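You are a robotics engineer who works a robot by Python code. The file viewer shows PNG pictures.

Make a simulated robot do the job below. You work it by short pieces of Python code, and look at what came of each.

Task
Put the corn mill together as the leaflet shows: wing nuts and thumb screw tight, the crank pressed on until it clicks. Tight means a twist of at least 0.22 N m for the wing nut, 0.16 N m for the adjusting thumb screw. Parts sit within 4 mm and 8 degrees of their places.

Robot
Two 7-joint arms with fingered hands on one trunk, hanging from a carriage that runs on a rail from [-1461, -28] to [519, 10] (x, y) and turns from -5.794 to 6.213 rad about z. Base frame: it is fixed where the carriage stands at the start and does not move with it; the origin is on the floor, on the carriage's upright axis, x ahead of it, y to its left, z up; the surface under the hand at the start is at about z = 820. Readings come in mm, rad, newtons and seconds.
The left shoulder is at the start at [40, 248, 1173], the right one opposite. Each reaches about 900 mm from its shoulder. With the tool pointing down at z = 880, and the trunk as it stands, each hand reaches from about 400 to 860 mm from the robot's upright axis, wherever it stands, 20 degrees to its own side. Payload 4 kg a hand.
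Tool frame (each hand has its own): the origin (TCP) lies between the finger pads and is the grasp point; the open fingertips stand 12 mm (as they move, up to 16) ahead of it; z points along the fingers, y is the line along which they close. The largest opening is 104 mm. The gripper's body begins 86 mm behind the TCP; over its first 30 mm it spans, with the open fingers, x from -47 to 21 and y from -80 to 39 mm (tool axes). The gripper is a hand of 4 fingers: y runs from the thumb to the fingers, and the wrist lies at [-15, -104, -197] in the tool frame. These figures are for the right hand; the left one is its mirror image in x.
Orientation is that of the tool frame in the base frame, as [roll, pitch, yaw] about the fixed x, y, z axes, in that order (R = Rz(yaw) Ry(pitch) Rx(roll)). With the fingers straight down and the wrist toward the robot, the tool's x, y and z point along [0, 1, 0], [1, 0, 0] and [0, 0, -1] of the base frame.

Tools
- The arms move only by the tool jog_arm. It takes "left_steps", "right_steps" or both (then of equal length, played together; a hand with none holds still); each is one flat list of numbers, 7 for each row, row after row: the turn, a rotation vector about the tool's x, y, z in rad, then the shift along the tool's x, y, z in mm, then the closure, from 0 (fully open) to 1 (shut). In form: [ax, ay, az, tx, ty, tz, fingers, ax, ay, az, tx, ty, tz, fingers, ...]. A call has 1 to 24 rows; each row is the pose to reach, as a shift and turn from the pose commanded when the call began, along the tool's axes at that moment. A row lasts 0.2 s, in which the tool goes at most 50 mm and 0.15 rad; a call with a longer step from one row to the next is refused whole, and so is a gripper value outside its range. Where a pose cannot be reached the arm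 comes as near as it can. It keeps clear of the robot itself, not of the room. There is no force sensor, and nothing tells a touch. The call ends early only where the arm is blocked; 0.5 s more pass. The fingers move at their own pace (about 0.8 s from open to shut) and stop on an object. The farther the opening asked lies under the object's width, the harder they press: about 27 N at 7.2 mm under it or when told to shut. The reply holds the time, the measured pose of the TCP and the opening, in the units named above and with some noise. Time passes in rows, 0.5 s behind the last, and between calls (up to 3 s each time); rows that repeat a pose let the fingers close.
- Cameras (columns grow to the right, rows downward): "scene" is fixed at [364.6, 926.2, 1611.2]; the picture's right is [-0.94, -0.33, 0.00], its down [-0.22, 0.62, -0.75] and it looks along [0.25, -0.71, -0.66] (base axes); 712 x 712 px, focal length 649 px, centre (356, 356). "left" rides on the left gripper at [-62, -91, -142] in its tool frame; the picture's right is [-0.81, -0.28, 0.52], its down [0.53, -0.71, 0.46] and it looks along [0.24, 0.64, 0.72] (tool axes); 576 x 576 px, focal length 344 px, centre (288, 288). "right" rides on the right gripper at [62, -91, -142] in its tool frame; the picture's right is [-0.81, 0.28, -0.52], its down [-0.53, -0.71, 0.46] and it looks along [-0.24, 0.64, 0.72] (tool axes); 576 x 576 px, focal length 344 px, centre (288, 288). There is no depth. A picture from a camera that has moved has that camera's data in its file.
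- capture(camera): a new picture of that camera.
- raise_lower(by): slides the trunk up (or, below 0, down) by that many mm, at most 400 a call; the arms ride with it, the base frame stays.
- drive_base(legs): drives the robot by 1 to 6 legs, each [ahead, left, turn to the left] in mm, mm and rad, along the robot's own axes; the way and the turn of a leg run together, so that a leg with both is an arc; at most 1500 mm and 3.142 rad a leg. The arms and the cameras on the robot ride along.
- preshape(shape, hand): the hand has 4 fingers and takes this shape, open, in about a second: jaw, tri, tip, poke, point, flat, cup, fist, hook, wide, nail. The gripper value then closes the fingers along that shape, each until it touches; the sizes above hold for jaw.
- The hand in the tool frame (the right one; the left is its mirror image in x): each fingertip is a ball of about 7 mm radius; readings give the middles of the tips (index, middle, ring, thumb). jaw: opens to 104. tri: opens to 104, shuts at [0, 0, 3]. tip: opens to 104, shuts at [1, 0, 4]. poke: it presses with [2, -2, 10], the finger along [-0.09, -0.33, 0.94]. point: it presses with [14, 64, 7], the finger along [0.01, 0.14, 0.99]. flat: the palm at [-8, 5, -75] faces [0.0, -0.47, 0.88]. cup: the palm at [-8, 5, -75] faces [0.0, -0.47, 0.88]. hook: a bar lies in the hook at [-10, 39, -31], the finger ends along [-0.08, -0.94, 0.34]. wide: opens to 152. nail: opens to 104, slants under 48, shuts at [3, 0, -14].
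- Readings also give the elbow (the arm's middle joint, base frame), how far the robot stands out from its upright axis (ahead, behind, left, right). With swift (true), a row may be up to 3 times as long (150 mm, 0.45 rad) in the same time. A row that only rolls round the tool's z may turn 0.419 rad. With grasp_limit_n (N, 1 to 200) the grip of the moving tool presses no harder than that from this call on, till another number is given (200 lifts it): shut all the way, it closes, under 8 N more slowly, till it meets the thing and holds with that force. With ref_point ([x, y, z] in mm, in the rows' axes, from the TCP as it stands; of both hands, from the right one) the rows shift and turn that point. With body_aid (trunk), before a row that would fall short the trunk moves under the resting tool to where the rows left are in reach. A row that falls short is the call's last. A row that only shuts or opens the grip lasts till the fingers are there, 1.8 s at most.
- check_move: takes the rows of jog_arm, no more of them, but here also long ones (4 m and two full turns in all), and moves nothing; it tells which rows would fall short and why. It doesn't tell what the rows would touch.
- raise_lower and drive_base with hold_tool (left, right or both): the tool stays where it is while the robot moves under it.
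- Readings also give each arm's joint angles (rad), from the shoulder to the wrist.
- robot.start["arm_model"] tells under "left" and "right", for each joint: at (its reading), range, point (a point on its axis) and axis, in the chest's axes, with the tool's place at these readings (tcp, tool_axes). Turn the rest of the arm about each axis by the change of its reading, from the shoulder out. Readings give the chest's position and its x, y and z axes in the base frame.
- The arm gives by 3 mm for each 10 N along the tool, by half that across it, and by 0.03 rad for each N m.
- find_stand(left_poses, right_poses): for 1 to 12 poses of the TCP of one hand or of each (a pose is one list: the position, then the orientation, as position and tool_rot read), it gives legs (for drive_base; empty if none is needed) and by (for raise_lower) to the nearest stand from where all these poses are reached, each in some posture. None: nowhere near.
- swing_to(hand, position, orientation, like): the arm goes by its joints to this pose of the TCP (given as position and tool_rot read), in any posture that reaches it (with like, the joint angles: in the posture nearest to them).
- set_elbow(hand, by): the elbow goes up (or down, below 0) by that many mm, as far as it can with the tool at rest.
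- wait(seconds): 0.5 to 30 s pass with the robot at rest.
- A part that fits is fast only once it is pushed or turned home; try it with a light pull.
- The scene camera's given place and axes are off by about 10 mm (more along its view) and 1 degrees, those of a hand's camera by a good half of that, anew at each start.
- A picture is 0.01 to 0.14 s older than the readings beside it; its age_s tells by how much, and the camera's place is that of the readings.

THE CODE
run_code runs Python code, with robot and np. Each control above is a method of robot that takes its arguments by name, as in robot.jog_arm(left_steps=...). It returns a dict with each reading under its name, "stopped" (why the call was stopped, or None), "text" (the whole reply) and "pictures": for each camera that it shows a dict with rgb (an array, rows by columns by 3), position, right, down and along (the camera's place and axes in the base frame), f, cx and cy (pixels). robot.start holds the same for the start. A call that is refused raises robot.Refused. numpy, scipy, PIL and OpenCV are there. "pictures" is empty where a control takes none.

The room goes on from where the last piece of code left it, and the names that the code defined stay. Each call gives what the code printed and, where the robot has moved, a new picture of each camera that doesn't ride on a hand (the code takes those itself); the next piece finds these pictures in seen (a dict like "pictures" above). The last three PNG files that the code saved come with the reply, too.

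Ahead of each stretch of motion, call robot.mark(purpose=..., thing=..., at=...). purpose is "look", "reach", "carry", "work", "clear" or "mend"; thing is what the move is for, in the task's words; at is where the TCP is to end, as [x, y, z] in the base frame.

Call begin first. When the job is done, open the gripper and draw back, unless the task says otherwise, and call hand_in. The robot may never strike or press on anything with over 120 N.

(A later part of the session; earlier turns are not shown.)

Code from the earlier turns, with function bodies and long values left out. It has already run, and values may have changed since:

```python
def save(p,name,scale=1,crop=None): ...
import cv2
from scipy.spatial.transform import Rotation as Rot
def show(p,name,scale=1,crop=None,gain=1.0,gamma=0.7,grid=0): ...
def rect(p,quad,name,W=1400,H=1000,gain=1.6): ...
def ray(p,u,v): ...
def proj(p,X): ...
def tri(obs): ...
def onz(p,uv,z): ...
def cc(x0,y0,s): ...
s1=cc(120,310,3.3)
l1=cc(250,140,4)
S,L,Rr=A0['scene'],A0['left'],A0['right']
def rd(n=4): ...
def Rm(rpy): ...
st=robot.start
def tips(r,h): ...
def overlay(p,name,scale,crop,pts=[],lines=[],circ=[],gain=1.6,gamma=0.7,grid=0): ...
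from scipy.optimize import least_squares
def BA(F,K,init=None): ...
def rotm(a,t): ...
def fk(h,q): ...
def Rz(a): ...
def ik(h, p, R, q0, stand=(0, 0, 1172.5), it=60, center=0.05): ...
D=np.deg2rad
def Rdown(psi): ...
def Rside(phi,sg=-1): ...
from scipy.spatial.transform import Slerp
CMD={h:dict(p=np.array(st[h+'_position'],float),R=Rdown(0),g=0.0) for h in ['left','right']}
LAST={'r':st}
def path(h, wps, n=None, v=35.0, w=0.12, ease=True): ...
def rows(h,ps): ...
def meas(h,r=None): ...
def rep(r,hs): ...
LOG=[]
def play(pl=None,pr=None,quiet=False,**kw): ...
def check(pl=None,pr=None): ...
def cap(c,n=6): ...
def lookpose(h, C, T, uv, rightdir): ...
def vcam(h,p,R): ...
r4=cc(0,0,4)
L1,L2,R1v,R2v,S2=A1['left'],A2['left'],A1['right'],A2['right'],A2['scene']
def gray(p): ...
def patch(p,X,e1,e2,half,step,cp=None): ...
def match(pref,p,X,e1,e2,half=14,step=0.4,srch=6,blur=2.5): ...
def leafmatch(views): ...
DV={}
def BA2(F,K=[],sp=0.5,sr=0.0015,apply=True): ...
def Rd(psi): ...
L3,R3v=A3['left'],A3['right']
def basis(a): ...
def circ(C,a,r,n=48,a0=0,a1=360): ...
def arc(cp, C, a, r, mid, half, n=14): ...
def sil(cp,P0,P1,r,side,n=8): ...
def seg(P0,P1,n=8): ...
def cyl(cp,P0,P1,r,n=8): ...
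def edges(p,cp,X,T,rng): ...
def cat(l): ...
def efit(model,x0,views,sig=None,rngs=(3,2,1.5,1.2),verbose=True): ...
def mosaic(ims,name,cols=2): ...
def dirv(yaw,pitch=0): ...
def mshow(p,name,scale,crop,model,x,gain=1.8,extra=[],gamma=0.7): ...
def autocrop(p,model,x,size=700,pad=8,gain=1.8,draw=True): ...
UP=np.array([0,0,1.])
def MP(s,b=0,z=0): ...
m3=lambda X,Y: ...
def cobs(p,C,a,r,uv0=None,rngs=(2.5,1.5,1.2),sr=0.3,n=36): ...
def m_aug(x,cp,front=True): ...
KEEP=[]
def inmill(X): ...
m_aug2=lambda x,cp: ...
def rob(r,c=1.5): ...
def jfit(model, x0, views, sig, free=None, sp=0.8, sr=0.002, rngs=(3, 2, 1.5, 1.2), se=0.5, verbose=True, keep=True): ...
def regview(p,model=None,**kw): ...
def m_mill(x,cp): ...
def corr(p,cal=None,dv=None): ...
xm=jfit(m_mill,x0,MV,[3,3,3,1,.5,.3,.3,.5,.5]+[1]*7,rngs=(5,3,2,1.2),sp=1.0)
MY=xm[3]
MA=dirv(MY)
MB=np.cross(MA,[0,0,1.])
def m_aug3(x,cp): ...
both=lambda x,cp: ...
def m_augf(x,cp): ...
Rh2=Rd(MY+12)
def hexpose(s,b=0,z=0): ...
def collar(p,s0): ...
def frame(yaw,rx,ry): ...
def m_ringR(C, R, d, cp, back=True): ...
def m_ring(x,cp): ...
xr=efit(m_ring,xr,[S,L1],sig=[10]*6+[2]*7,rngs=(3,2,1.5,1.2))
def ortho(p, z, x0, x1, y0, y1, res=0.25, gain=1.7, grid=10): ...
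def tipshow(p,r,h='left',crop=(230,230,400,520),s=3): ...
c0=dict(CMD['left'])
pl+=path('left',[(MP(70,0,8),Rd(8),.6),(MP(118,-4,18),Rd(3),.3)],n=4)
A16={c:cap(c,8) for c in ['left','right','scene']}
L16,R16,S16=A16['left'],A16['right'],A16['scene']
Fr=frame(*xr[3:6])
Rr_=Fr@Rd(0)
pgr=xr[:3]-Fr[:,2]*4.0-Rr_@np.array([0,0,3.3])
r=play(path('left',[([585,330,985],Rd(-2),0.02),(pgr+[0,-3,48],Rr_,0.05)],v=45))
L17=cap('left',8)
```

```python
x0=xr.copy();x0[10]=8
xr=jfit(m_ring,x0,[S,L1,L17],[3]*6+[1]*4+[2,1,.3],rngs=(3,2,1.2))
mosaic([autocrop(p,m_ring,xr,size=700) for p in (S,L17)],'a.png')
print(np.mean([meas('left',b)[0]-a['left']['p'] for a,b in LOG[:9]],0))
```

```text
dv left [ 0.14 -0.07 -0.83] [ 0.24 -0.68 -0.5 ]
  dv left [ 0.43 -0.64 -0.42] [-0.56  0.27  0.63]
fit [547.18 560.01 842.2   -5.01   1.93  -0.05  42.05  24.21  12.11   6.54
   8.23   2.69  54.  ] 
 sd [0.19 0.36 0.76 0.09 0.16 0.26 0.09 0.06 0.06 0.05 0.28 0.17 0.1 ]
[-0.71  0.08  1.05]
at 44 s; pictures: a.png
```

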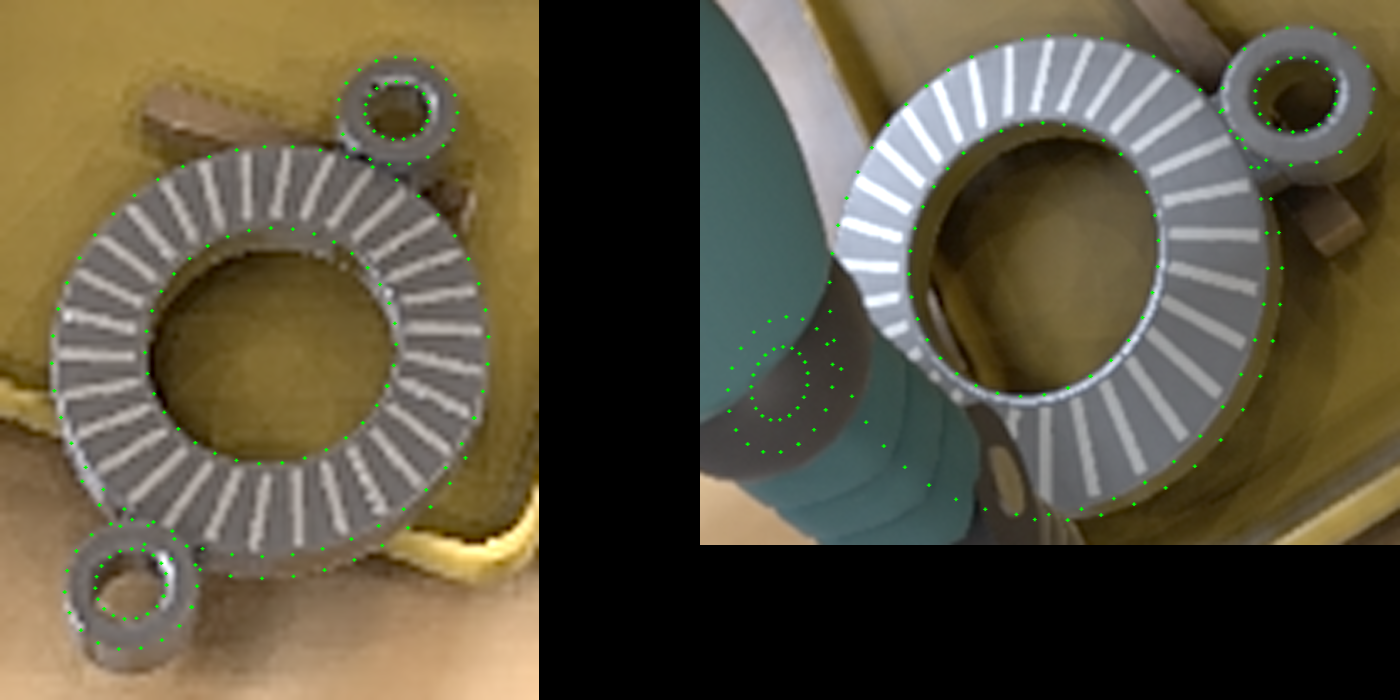

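```python
OFF=np.array([-0.5,0,1.1])
Fr=frame(*xr[3:6]);Rr_=Fr@Rd(0)
pgr=xr[:3]-Fr[:,2]*3.9-Rr_@np.array([0,0,3.2])-OFF+[0.3,0,0]
r=play([(pgr+[0,-1,36],Rr_,.07),(pgr+[0,0,18],Rr_,.10),(pgr+[0,0,7],Rr_,.12),(pgr+[0,0,2],Rr_,.15),(pgr,Rr_,.16)]);print(r['left_fingertips'])
r=play([(pgr,Rr_,1.0)]);print(r['left_fingertips'])
G4=cap('left',6)
robot.mark(purpose='carry',thing='ring (fixed grinding plate)',at=MP(6).tolist())
r=play(path('left',[(pgr+[0,-2,35],None,1)],n=4));print(r['left_fingertips'])
G5=cap('left',6);S18=cap('scene',6)
xg=xr.copy();xg[:3]+=[0,-2,35]
mosaic([mshow(G4,None,2.4,(200,200,500,520),m_ring,xr),mshow(G5,None,2.4,(200,200,500,520),m_ring,xg)],'a.png')
```

```text
left t 45.2 pos [547.9 559.6 841.7] d [-0.09 -0.43  1.3 ] drot(deg) [-0.27 -0.02 -0.31] gap 86.9 q [ 0.6   1.4  -0.83  1.49  1.45 -0.7  -0.06]
[[-9.1, 50.0, 5.1], [8.7, 49.9, 3.8], [24.4, -7.6, -56.4], [0.3, -48.5, 3.2]]
left t 46.1 pos [547.5 559.9 841.6] d [-0.49 -0.13  1.2 ] drot(deg) [-0.27 -0.02 -0.31] gap 78.4 q [ 0.6   1.4  -0.83  1.49  1.45 -0.7  -0.06]
[[-9.2, 46.1, 4.1], [8.9, 44.8, 3.7], [24.6, -6.8, -57.3], [0.1, -45.2, 2.8]]
left t 47.3 pos [546.3 556.3 876.7] d [-1.69 -1.73  1.3 ] drot(deg) [-0.27 -0.02 -0.31] gap 76.0 q [ 0.63  1.43 -0.8   1.54  1.45 -0.76 -0.03]
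[[-9.2, 46.1, 4.1], [8.9, 44.8, 3.7], [24.1, -4.7, -64.5], [-0.7, -44.7, 2.8]]
at 47 s; pictures: scene, a.png
```

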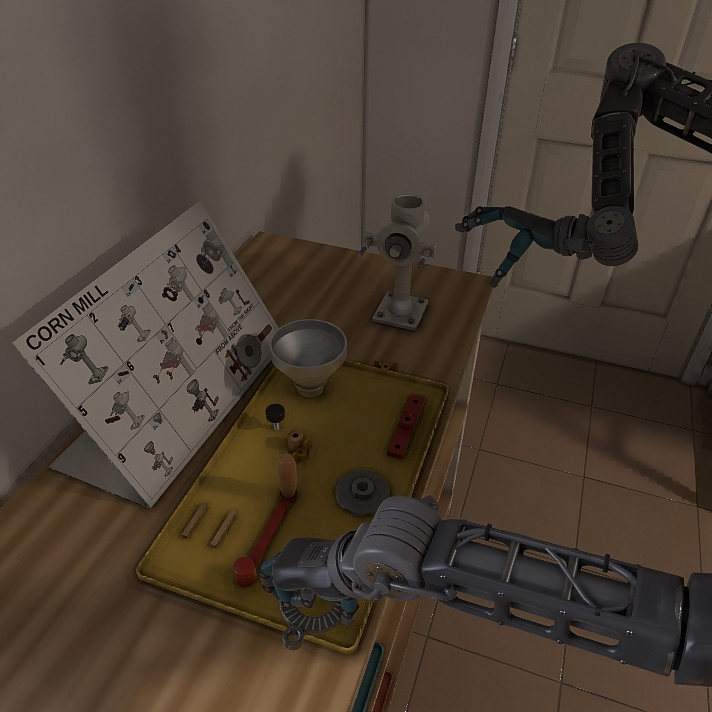

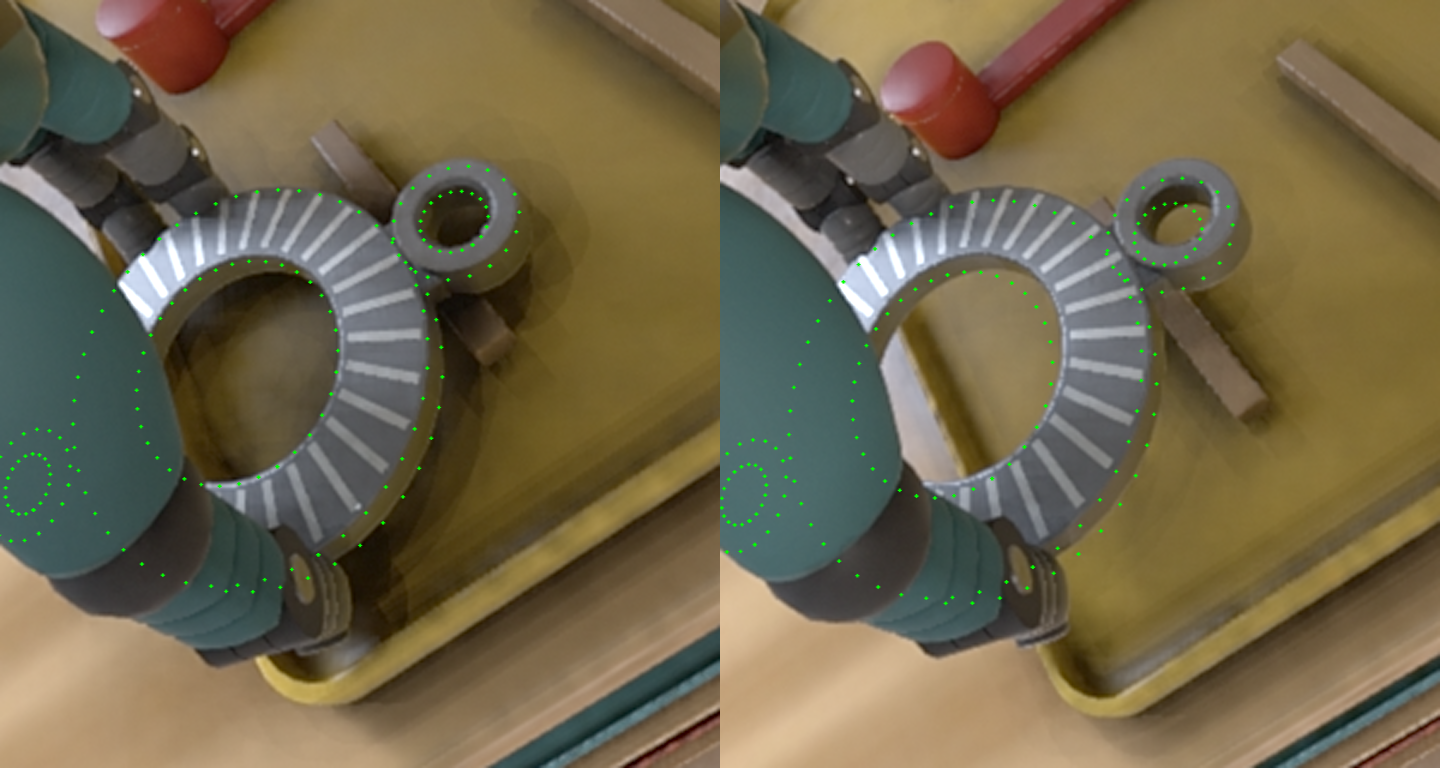

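```python
def Rs(phi): return Rz(D(MY))@Rside(phi)
Rm1=Slerp([0,1],Rot.from_matrix([CMD['left']['R'],Rs(90)]))
pl=path('left',[([565,490,960],Rm1(0.2).as_matrix(),1),([615,260,1012],Rm1(0.72).as_matrix(),1),(MP(140,0,2),Rm1(0.96).as_matrix(),1),(MP(78)-OFF,Rs(90),1)],v=38,w=0.125)
print(len(pl));check(pl)
q=np.array(LAST['r']['left_joint angles'])
for p,R,g in pl[::3]+[pl[-1]]:
    q,e,mg,el=ik('left',p,R,q);print(q,round(e,1),el,p+R@[15,-104,-197])
```

```text
22
left every row is in reach
left fingertips at the last pose, as now bent (base frame): [[651.0, 18.0, 959.0], [633.0, 17.0, 960.0], [615.0, 86.0, 1010.0], [642.0, 18.0, 1049.0]]
[ 0.66  1.41 -0.77  1.53  1.43 -0.85  0.03] 0.0 [ 101.73  565.41 1129.36] [ 452.83  570.15 1088.72]
[ 0.93  1.26 -0.78  1.47  1.41 -1.28  0.32] 0.0 [ 149.63  550.43 1118.35] [ 499.61  539.65 1165.57]
[ 1.18  1.13 -0.96  1.35  1.5  -1.47  0.61] 0.0 [ 196.38  530.53 1126.43] [ 543.06  509.29 1190.5 ]
[ 1.35  1.02 -1.15  1.24  1.69 -1.54  0.9 ] 0.0 [ 232.31  509.65 1141.8 ] [ 579.55  477.47 1197.13]
[ 1.39  0.91 -1.23  1.17  1.87 -1.54  1.21] 0.0 [ 259.19  487.77 1143.46] [ 606.08  437.88 1185.7 ]
[ 1.33  0.8  -1.19  1.17  1.97 -1.47  1.53] 0.0 [ 281.    462.44 1124.6 ] [ 622.33  379.7  1159.54]
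[ 1.22  0.66 -1.09  1.2   1.97 -1.33  1.87] 0.0 [ 302.01  424.44 1091.51] [ 628.61  295.66 1127.71]
[ 1.15  0.52 -1.04  1.23  1.9  -1.21  2.08] 0.0 [ 315.93  386.19 1067.25] [ 623.7   218.38 1108.48]
[ 1.13  0.51 -1.    1.23  1.87 -1.23  2.09] 0.0 [ 315.22  383.47 1061.99] [ 623.7   218.38 1108.48]
at 47 s; pictures: scene
```

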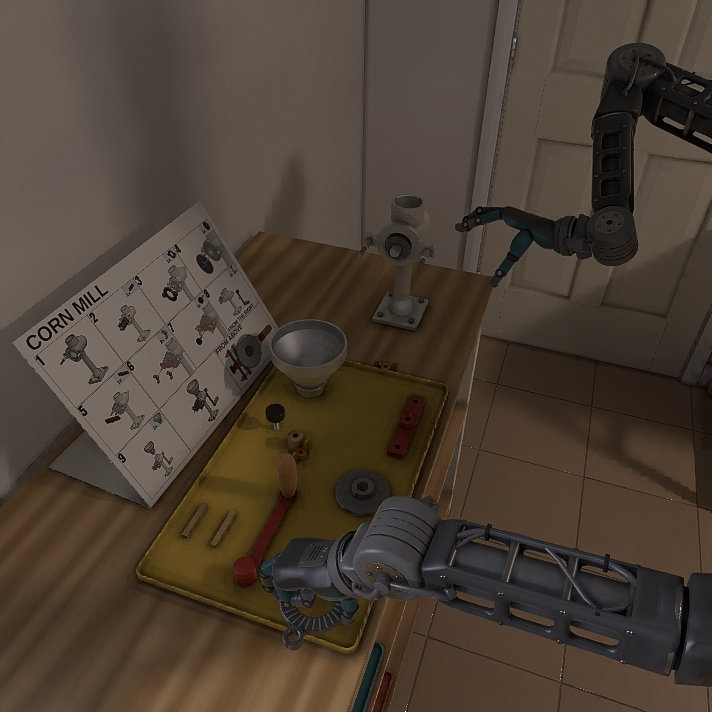

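```python
def m_hop(x,cp):
    C=x[:3];ro,ri,hb=x[3:6]
    return [circ(C,UP,ro,60),circ(C,UP,ri,60),arc(cp,C-UP*hb,UP,ro,0,70,20)]
X,e=tri([(corr(S),s1(628,113)),(corr(L),l1(888,192)),(corr(Rr),r4(140,1350))]);print(X,e)
xh0=efit(m_hop,np.r_[X,60,57,14],[S,L,Rr,L1],rngs=(4,3,2,1.2))
xh=efit(m_hop,xh0+[3,-1,0,0,0,0],[S16],sig=[5,5,.01,.01,.01,.01],rngs=(3,2,1.2))
mosaic([autocrop(p,m_hop,xh0,size=600,pad=25) for p in (S,L,Rr)]+[autocrop(S16,m_hop,xh,size=600,pad=25)],'a.png')
```

```text
[715.64 170.84 929.74] [array([2.1, 0.1]), array([-3. ,  0.6]), array([ 2.3, -0.1])]
fit [719.89 170.26 929.83  60.35  60.36  26.67] 
 sd [0.06 0.05 0.08 0.04 0.04 0.25] med 0.13234473504606614
fit [723.61 169.53 929.83  60.35  60.36  26.67] 
 sd [0.08 0.09 0.01 0.01 0.01 0.01] med 0.07265080681165287
at 47 s; pictures: a.png
```

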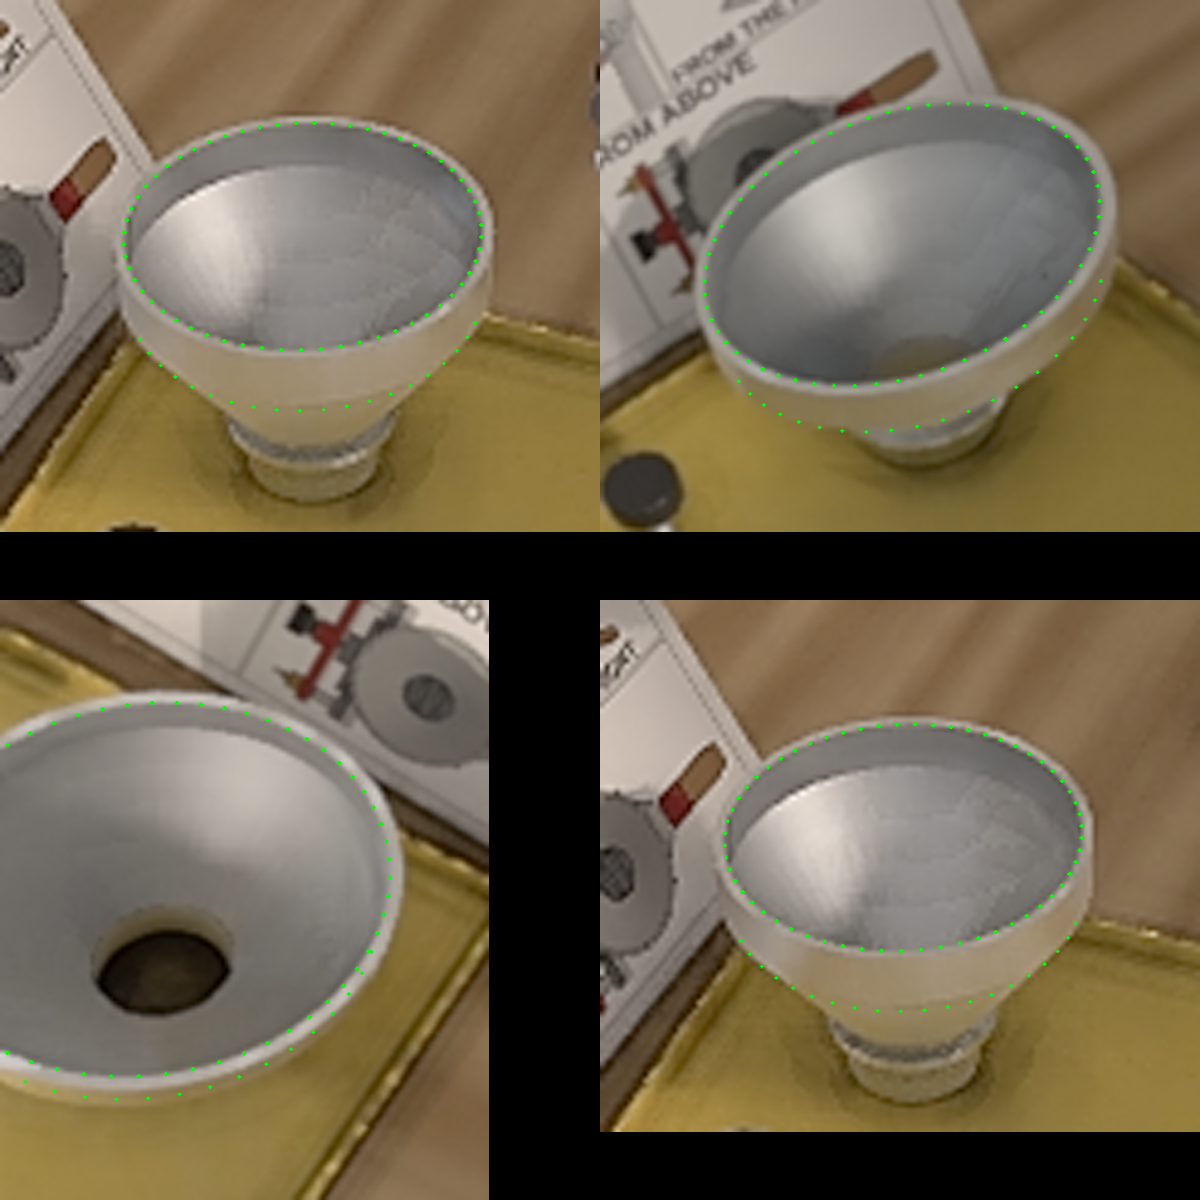

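```python
pl=path('left',[([560,490,965],Rm1(0.2).as_matrix(),1),([600,265,1030],Rm1(0.72).as_matrix(),1),(MP(145,-10,12),Rm1(0.96).as_matrix(),1),(MP(78)-OFF,Rs(90),1)],v=38,w=0.125)
r=play(pl);print(r['left_fingertips'])
A19={c:cap(c,8) for c in ['left','right','scene']};L19,R19,S19=A19['left'],A19['right'],A19['scene']
show(L19,'a.png',2,gain=1.7);show(R19,'b.png',4,(0,160,300,400),gain=1.6)
```

```text
left t 52.2 pos [ 642.6   22.  1005.6] d [0.33 0.31 1.12] drot(deg) [ 0.13 -0.11 -0.09] gap 74.2 q [ 1.04  0.44 -0.81  1.23  1.71 -1.33  2.11]
[[-9.2, 46.1, 4.1], [8.9, 44.8, 3.7], [24.9, -3.6, -65.8], [0.4, -42.3, 3.4]]
at 52 s; pictures: scene, a.png, b.png
```

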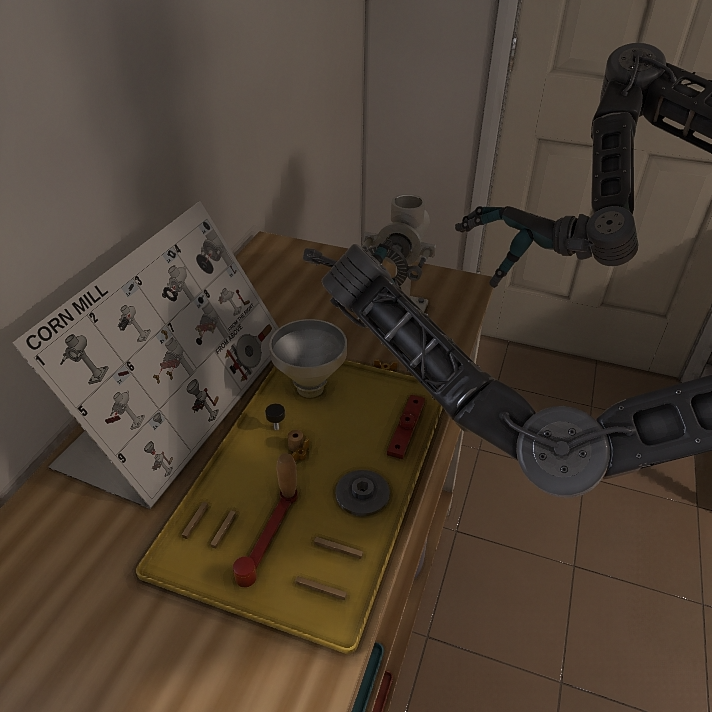

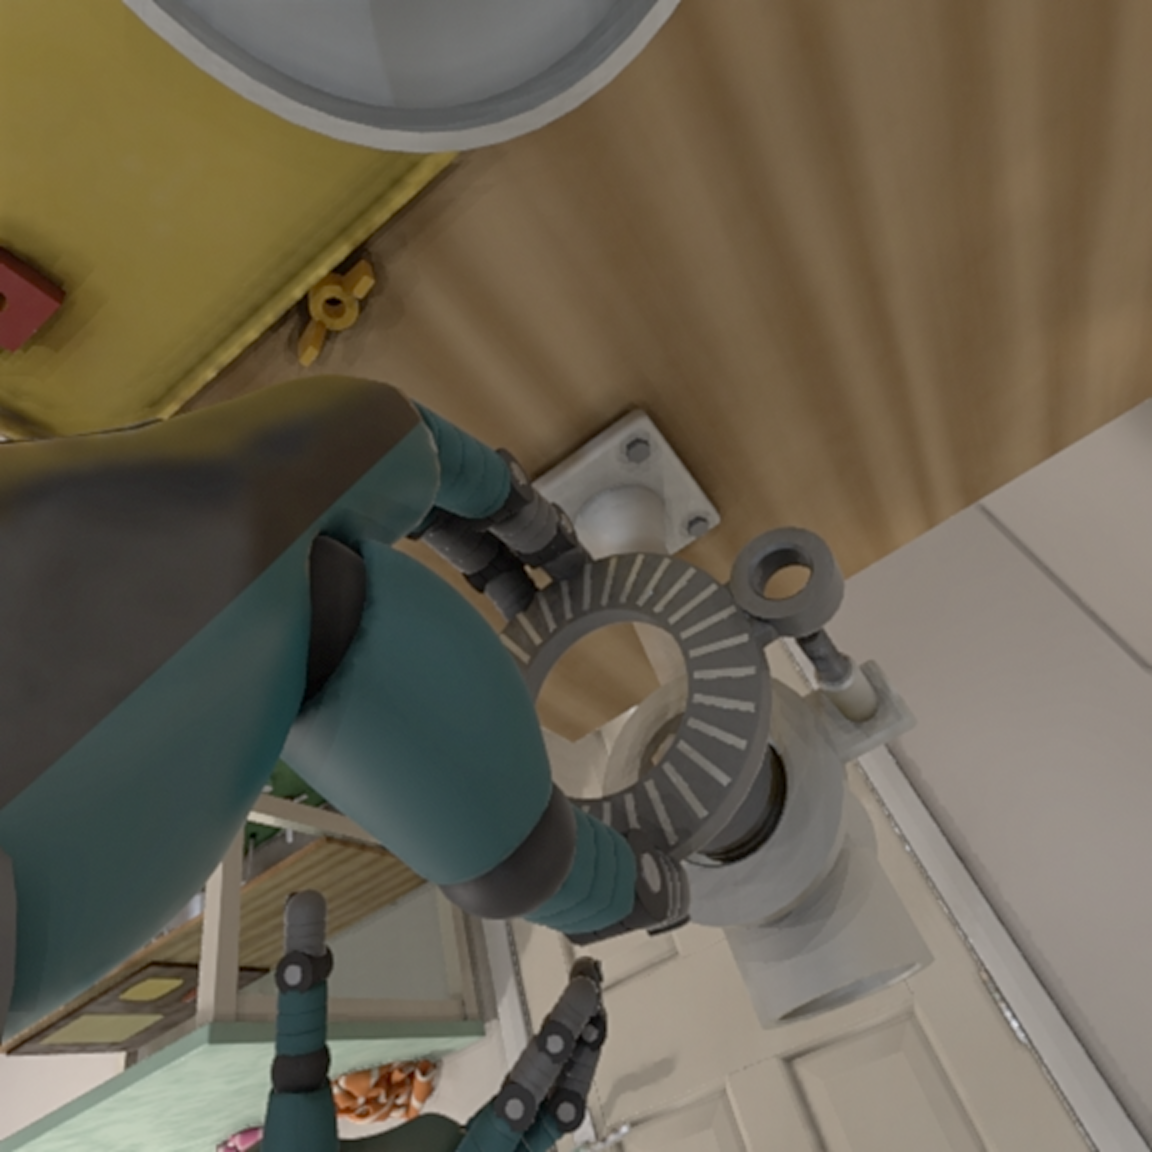

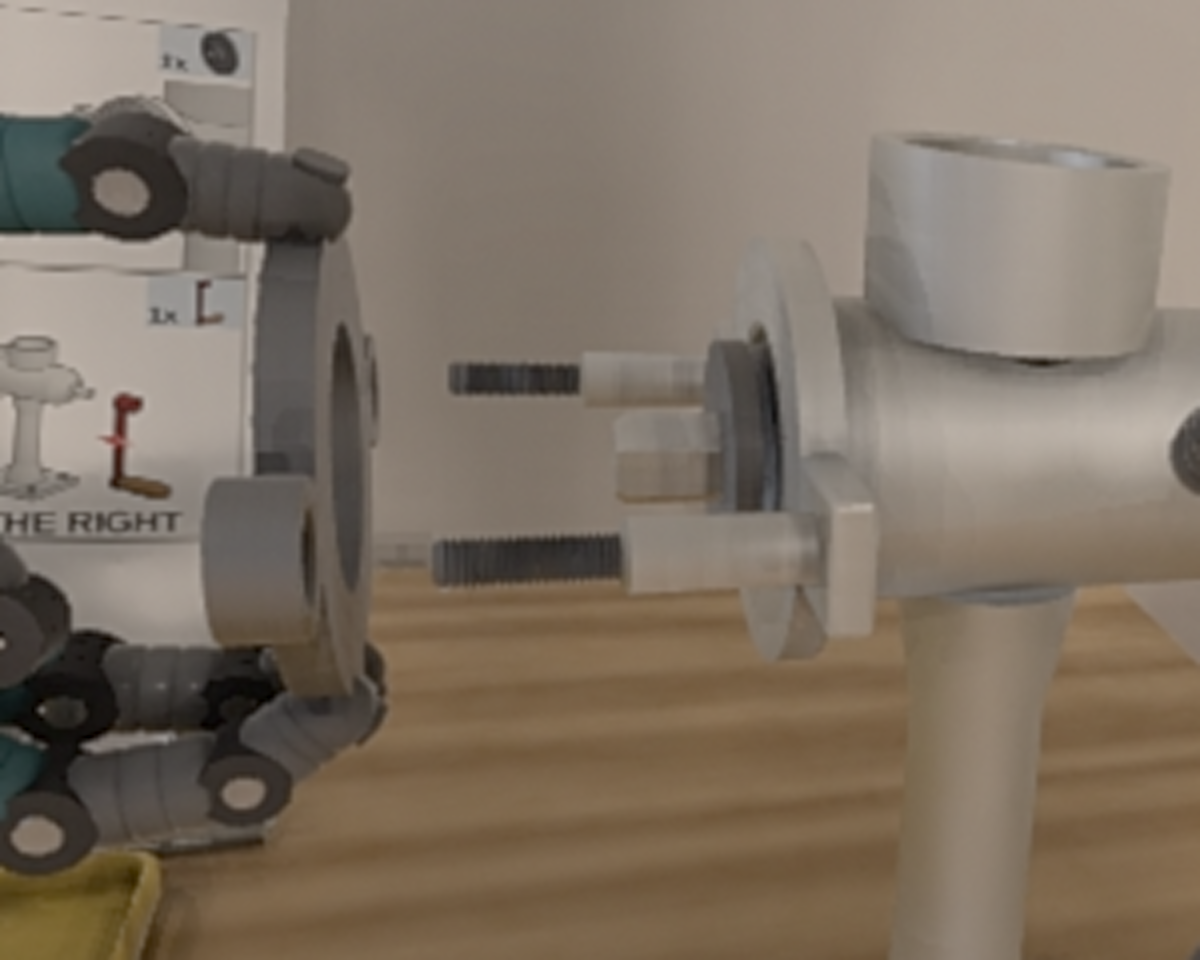

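```python
_edges=edges
def edges(p,cp,X,T,rng):
    q,nn,w=_edges(p,cp,X,T,rng)
    if 'mask' in p:
        H=p['mask'].shape[0];ij=np.clip(proj(cp,X).astype(int),0,H-1);w=w*(p['mask'][ij[:,1],ij[:,0]]==0)
    return q,nn,w
def setmask(p,polys):
    m=np.zeros(p['rgb'].shape[:2],np.uint8)
    for q in polys: cv2.fillPoly(m,[np.int32(np.round(q))],1)
    p['mask']=m
HAND=np.array([[0,215],[170,183],[210,198],[255,222],[290,255],[299,282],[272,300],[252,312],[270,345],[280,395],[325,412],[348,445],[345,468],[285,476],[220,445],[145,385],[0,530]])
RINGL=np.array([[495,620],[560,560],[660,545],[725,570],[745,530],[810,520],[850,580],[830,630],[780,650],[775,740],[740,830],[680,870],[560,800]])/2
def rframe(x):
    # mill frame, turned by small angles about b, up and the axis; columns: across(up), ear line(b), normal(a)
    Rq=Rot.from_rotvec(D(x[0])*MB+D(x[1])*UP+D(x[2])*MA).as_matrix()
    return Rq@np.stack([UP,MB,MA],1)
def m_ringm(x,cp):
    C=MP(*x[:3]);R=rframe(x[3:6]);n=R[:,2];u=R[:,1];t,te=x[6:8]   # C: centre of the back face
    if cp['cam']=='right':
        E=C-54*u
        return [arc(cp,C,n,24.2,0,180,30),arc(cp,C+n*t,n,42,-50,28,8),arc(cp,C+n*t,n,42,62,16,5),arc(cp,C,n,42,-50,28,8),arc(cp,C,n,42,62,16,5),arc(cp,C,n,42,180,60,12),
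            arc(cp,E,n,12,0,80,12),arc(cp,E+n*te,n,12,0,80,12),arc(cp,E,n,7.2,0,180,12)]+cyl(cp,E+n*2,E+n*(te-2),12,6)
    E=C+54*u
    return [circ(C+n*t,n,42,60),circ(C+n*t,n,24.2,40),arc(cp,C,n,42,0,70,16),arc(cp,C,n,24,180,70,14),circ(E+n*te,n,12,24),arc(cp,E,n,12,0,70,10),circ(E+n*te,n,7.2,20),arc(cp,E,n,6.6,180,55,8)]
setmask(L19,[HAND,RINGL]);regview(L19);regview(R19);setmask(L19,[HAND])
xq=efit(m_ringm,[70,0,-1,0,0,0,9,12.5],[L19,R19],sig=[5]*6+[1,1],rngs=(5,3,2,1.2))
both=lambda x,cp:m_ringm(x,cp)+m_mill(xm,cp)
mosaic([mshow(L19,None,3.4,(240,250,480,520),both,xq),mshow(R19,None,5,(40,200,230,350),both,xq)],'a.png')
```

```text
dv left [-1.23 -0.98 -1.55] [-0.09  0.7   0.31]
  dv right [2.61 0.59 1.19] [-1.4   0.11  0.75]
fit [70.55  2.5  -1.44  0.05 -0.74  2.25 10.59 10.88] 
 sd [0.03 0.05 0.04 0.08 0.05 0.06 0.11 0.07] med 0.25871848980339146
at 52 s; pictures: a.png
```

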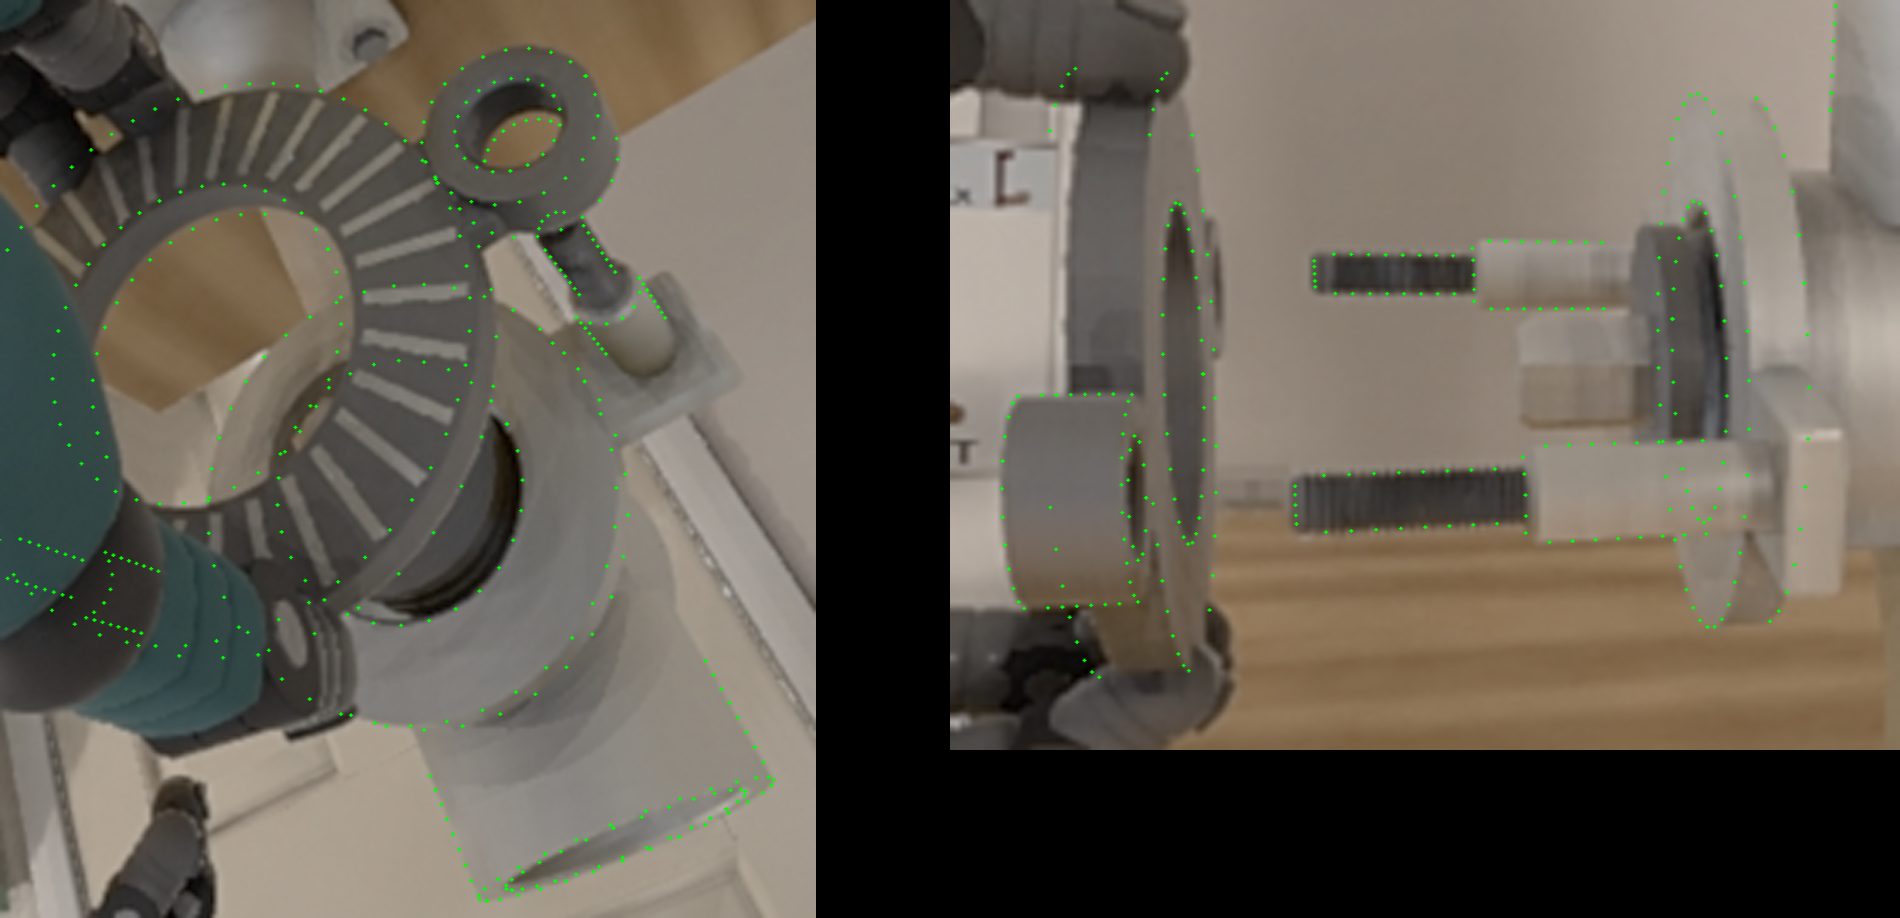

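```python
def hide(model,occ):
    # drop model points whose projection lies in the given polygon (keeps the count: moves nothing, only weights)
    return model
def fit2(model,x0,sig,views,mmasks,pmasks,rngs=(3,2,1.2),extra=None,sp=1.0,sr=0.002,verbose=True):
    # part and view errors together; the mill's edges are masked by mmasks, the part's by pmasks
    x0=np.array(x0,float);sig=np.array(sig,float);nx=len(x0);sg=np.r_[[sr]*3,[sp]*3]
    z=np.r_[np.zeros(nx),np.concatenate([DV.get(id(p),np.zeros(6))/sg for p in views])]
    cams=lambda z:[corr(p,dv=z[nx+6*i:nx+6*i+6]*sg*(p['cam']!='scene')) for i,p in enumerate(views)]
    ref=extra or (lambda cp:m_mill(xm,cp))
    for rng in rngs:
        E=[];Em=[];XM=[]
        for p,cp,mm,pm in zip(views,cams(z),mmasks,pmasks):
            setmask(p,mm);X,T=cat(ref(cp));XM.append(X);Em.append(edges(p,cp,X,T,rng))
            setmask(p,pm);E.append(edges(p,cp,*cat(model(x0+z[:nx]*sig,cp)),rng))
        def res(z):
            x=x0+z[:nx]*sig;out=[]
            for cp,e,em,X in zip(cams(z),E,Em,XM):
                out+=[rob(((proj(cp,cat(model(x,cp))[0])-e[0])*e[1]).sum(1)/.5)*e[2],rob(((proj(cp,X)-em[0])*em[1]).sum(1)/.5)*em[2]]
            return np.concatenate(out+[z])
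        o=least_squares(res,z,max_nfev=15);z=o.x
    x=x0+z[:nx]*sig;sd=np.sqrt(np.diag(np.linalg.inv(o.jac.T@o.jac)))[:nx]*sig
    for i,p in enumerate(views):
        if p['cam']!='scene':
            DV[id(p)]=z[nx+6*i:nx+6*i+6]*sg;KEEP.append(p)
            if verbose: print('  dv',p['cam'],DV[id(p)][:3]*1000,DV[id(p)][3:])
    if verbose: print('fit',x,'\n sd',sd)
    return x
xq=fit2(m_ringm,np.r_[xq[:6],8,11],[5]*6+[.2,.2],[L19,R19],[[HAND,RINGL],[]],[[HAND],[]])
mosaic([mshow(L19,None,3.4,(240,250,480,520),both,xq),mshow(R19,None,5,(40,200,230,350),both,xq)],'a.png')
```

```text
dv left [-1.83  0.22 -1.15] [-0.11  0.78  0.86]
  dv right [0.92 2.04 2.42] [-1.64 -0.14 -0.52]
fit [71.    2.94 -1.62  0.39 -0.99  2.27  7.83 10.81] 
 sd [0.11 0.1  0.09 0.11 0.09 0.1  0.09 0.08]
at 52 s; pictures: a.png
```

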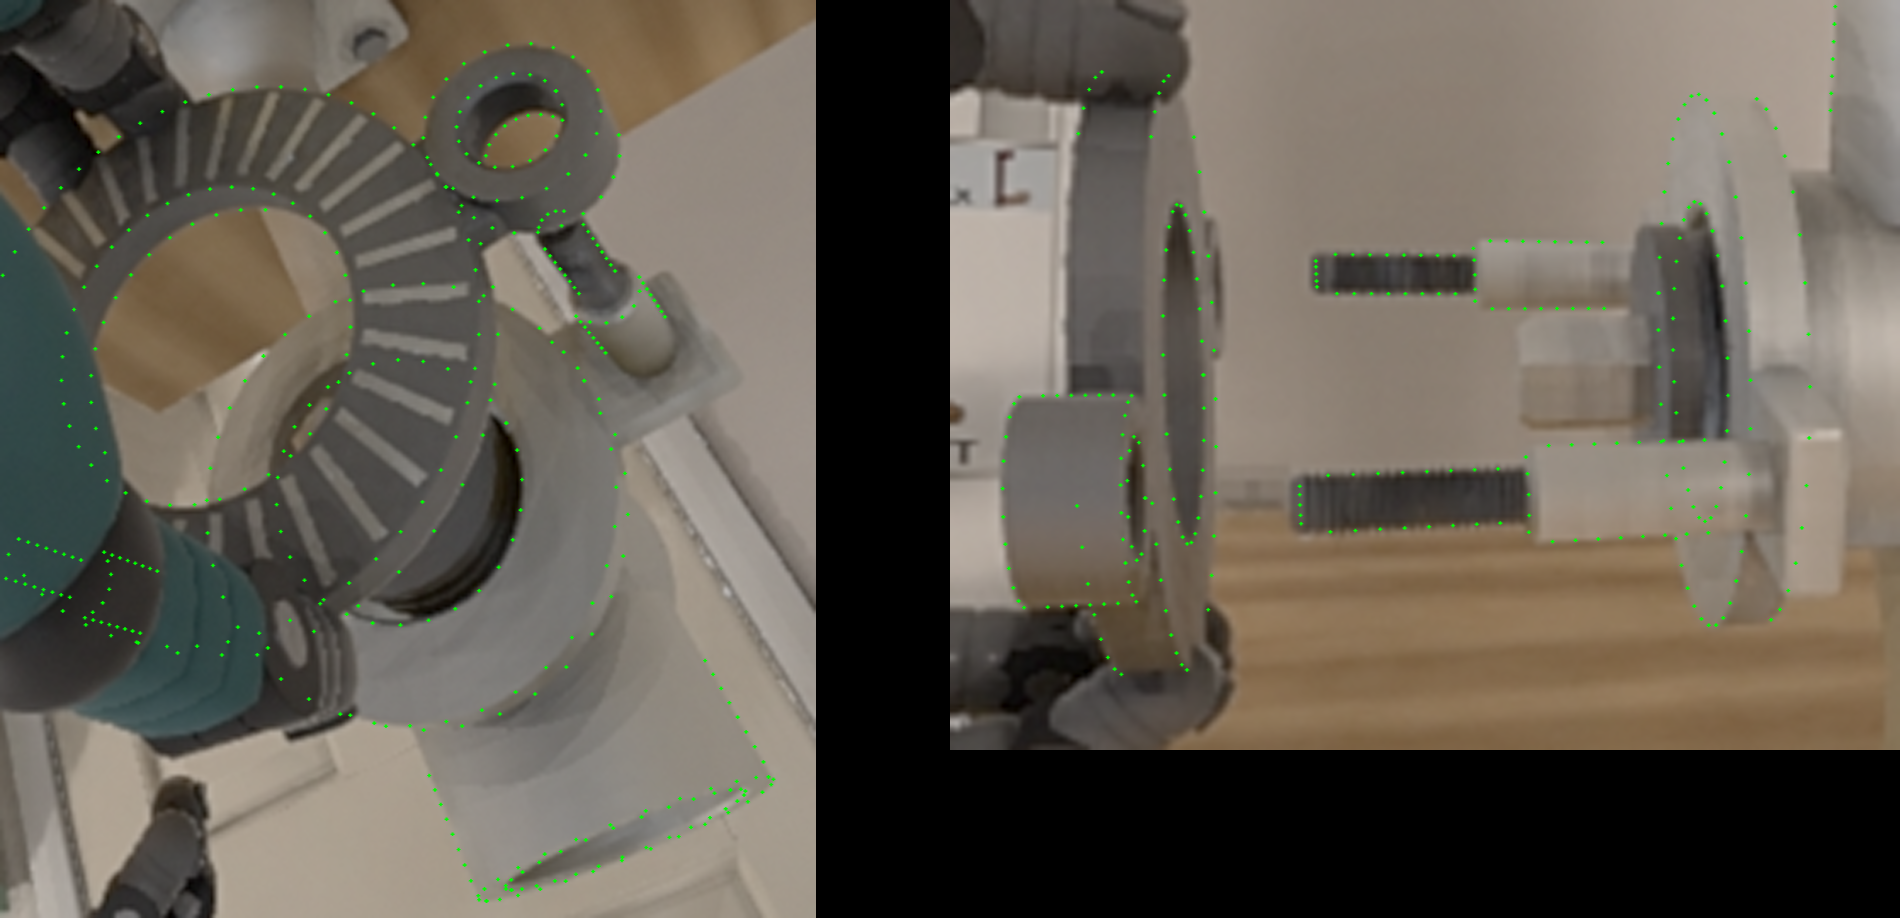

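```python
def aim(x,s,b=0,z=0,roll=0,g=1,gain=1.0,h='left',rot=True):
    # hand pose that brings the part measured at x (s,b,z, 3 angles) to (s,b,z,roll)
    c=CMD[h];Rq=Rot.from_rotvec(gain*(D(x[3])*MB+D(x[4])*UP+D(x[5]-roll)*MA)*(1 if rot else 0)).as_matrix().T
    tgt=MP(s,x[1]+gain*(b-x[1]),x[2]+gain*(z-x[2]))
    return (tgt+Rq@(c['p']-MP(*x[:3])),Rq@c['R'],g)
r=play(path('left',[aim(xq,60),aim(xq,35)],n=6,v=10))
A20={c:cap(c,8) for c in ['left','right']};L20,R20=A20['left'],A20['right']
RINGR=np.array([[105,205],[160,205],[160,345],[105,345]])
xq=fit2(m_ringm,np.r_[35,0,0,0,0,0,8,11],[2]*6+[.1,.1],[L20,R20],[[HAND,RINGL],[RINGR]],[[HAND],[]])
mosaic([mshow(L20,None,3.4,(240,250,500,520),both,xq),mshow(R20,None,5,(80,200,250,350),both,xq)],'a.png')
```

```text
left t 54.0 pos [ 637.8  -14.4 1006. ] d [-2.04  0.01  0.04] drot(deg) [-0.15  0.08 -0.12] gap 73.4 q [ 1.02  0.4  -0.83  1.27  1.66 -1.26  2.15]
  dv left [-0.93  0.01 -0.65] [-0.72  0.97  0.6 ]
  dv right [0.63 0.62 1.45] [-1.37 -0.27 -0.42]
fit [36.33 -1.96  0.78  1.95 -0.31  1.61  7.95 10.98] 
 sd [0.18 0.11 0.14 0.17 0.21 0.16 0.08 0.09]
at 54 s; pictures: scene, a.png
```

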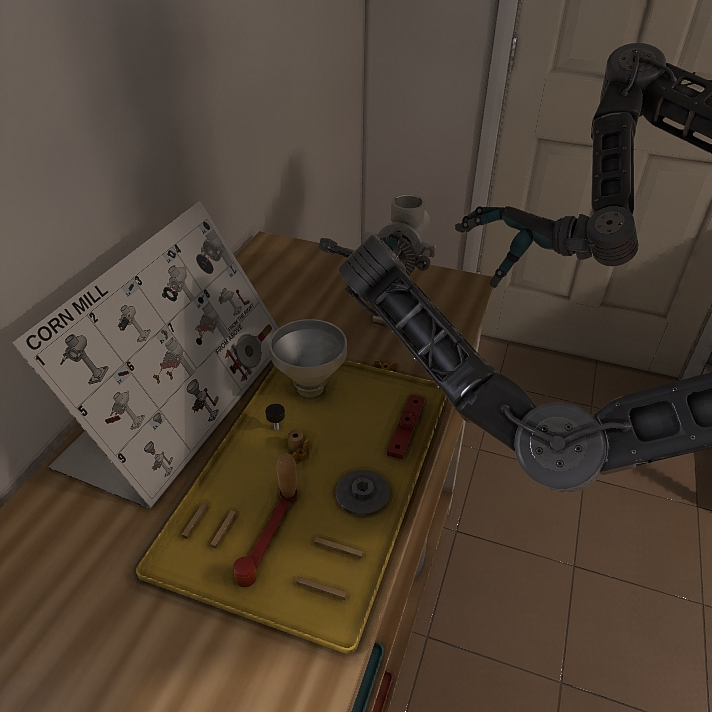

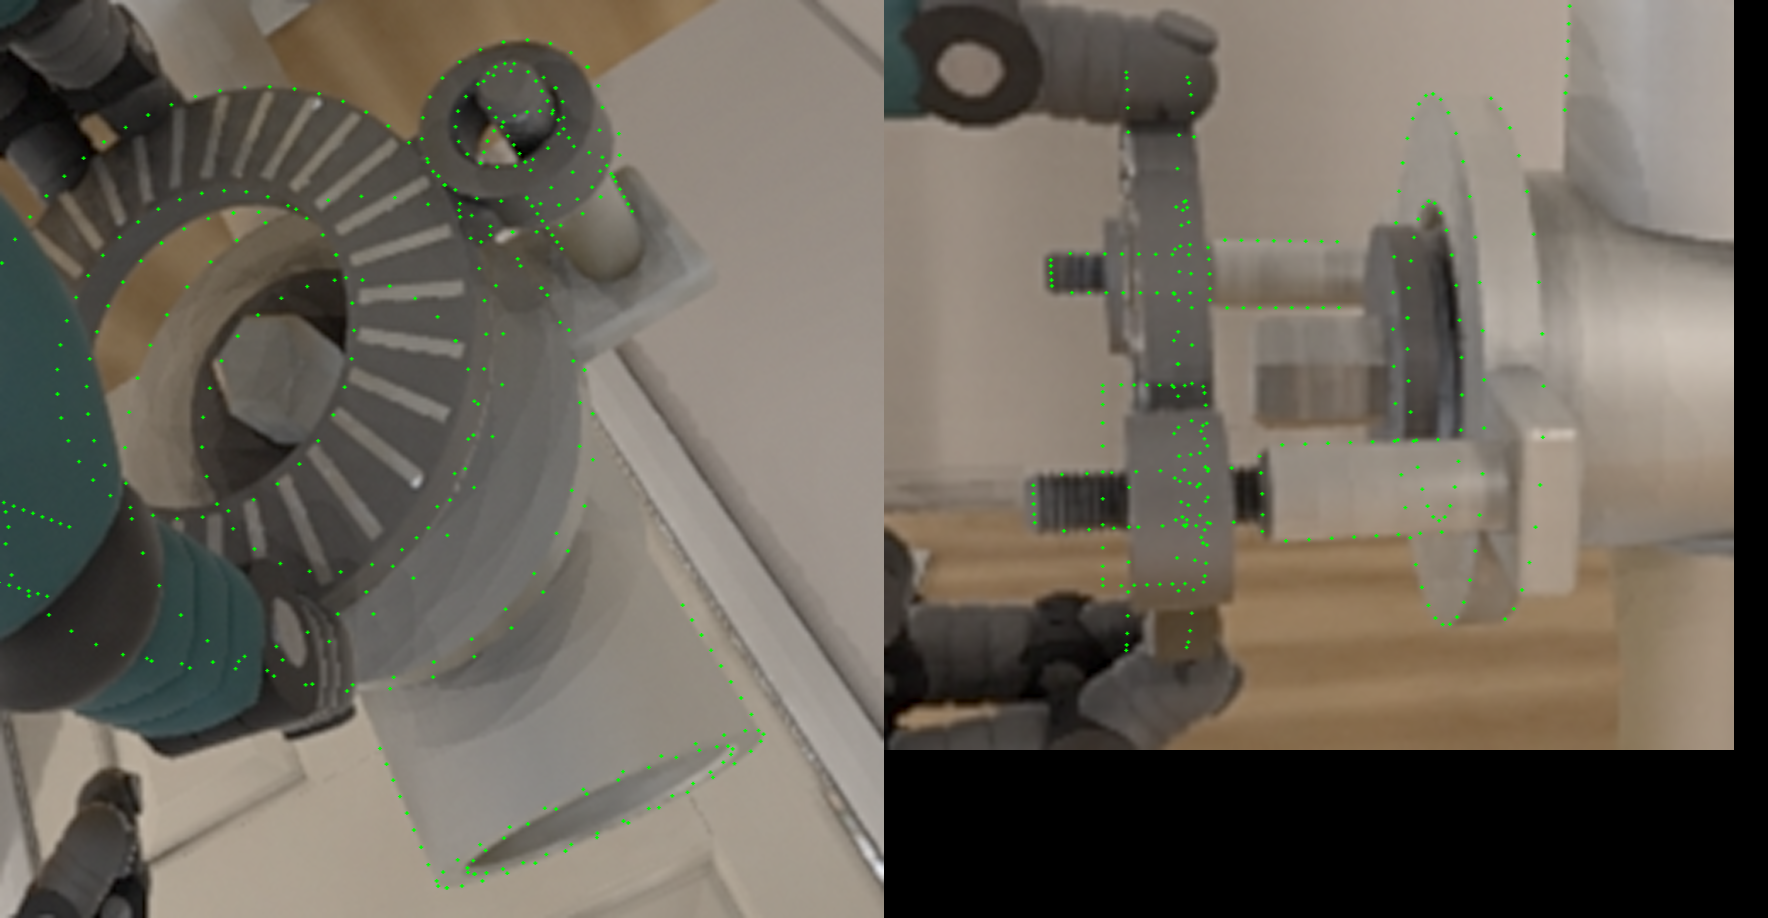

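```python
setmask(R20,[])
x1=efit(m_ringm,np.r_[34,-1,-0.5,0,0,0,8,11],[R20],sig=[2,.5,2,1,1,1,.1,.1],rngs=(5,3,2,1.2))
xq=fit2(m_ringm,x1,[2]*6+[.1,.1],[L20,R20],[[HAND,RINGL],[RINGR]],[[HAND],[]],rngs=(2,1.5,1.2))
mosaic([mshow(L20,None,3.4,(240,250,500,520),both,xq),mshow(R20,None,5,(80,200,250,350),both,xq),mshow(L20,None,10,(350,255,440,335),None,xq,gain=2.2)],'a.png')
```

```text
fit [31.2  -4.1  -1.76 -2.27 -2.34  1.98 11.79 11.01] 
 sd [0.08 0.99 0.52 0.13 0.07 0.47 0.12 0.08] med 0.3387713542244958
  dv left [ 0.6  -1.3  -1.49] [-0.65  1.15  0.08]
  dv right [1.05 0.85 0.95] [-1.43 -0.15 -0.39]
fit [31.14 -4.1  -2.09 -2.32 -2.42  2.19 11.82 11.05] 
 sd [0.11 0.11 0.12 0.13 0.11 0.12 0.07 0.07]
at 54 s; pictures: a.png
```

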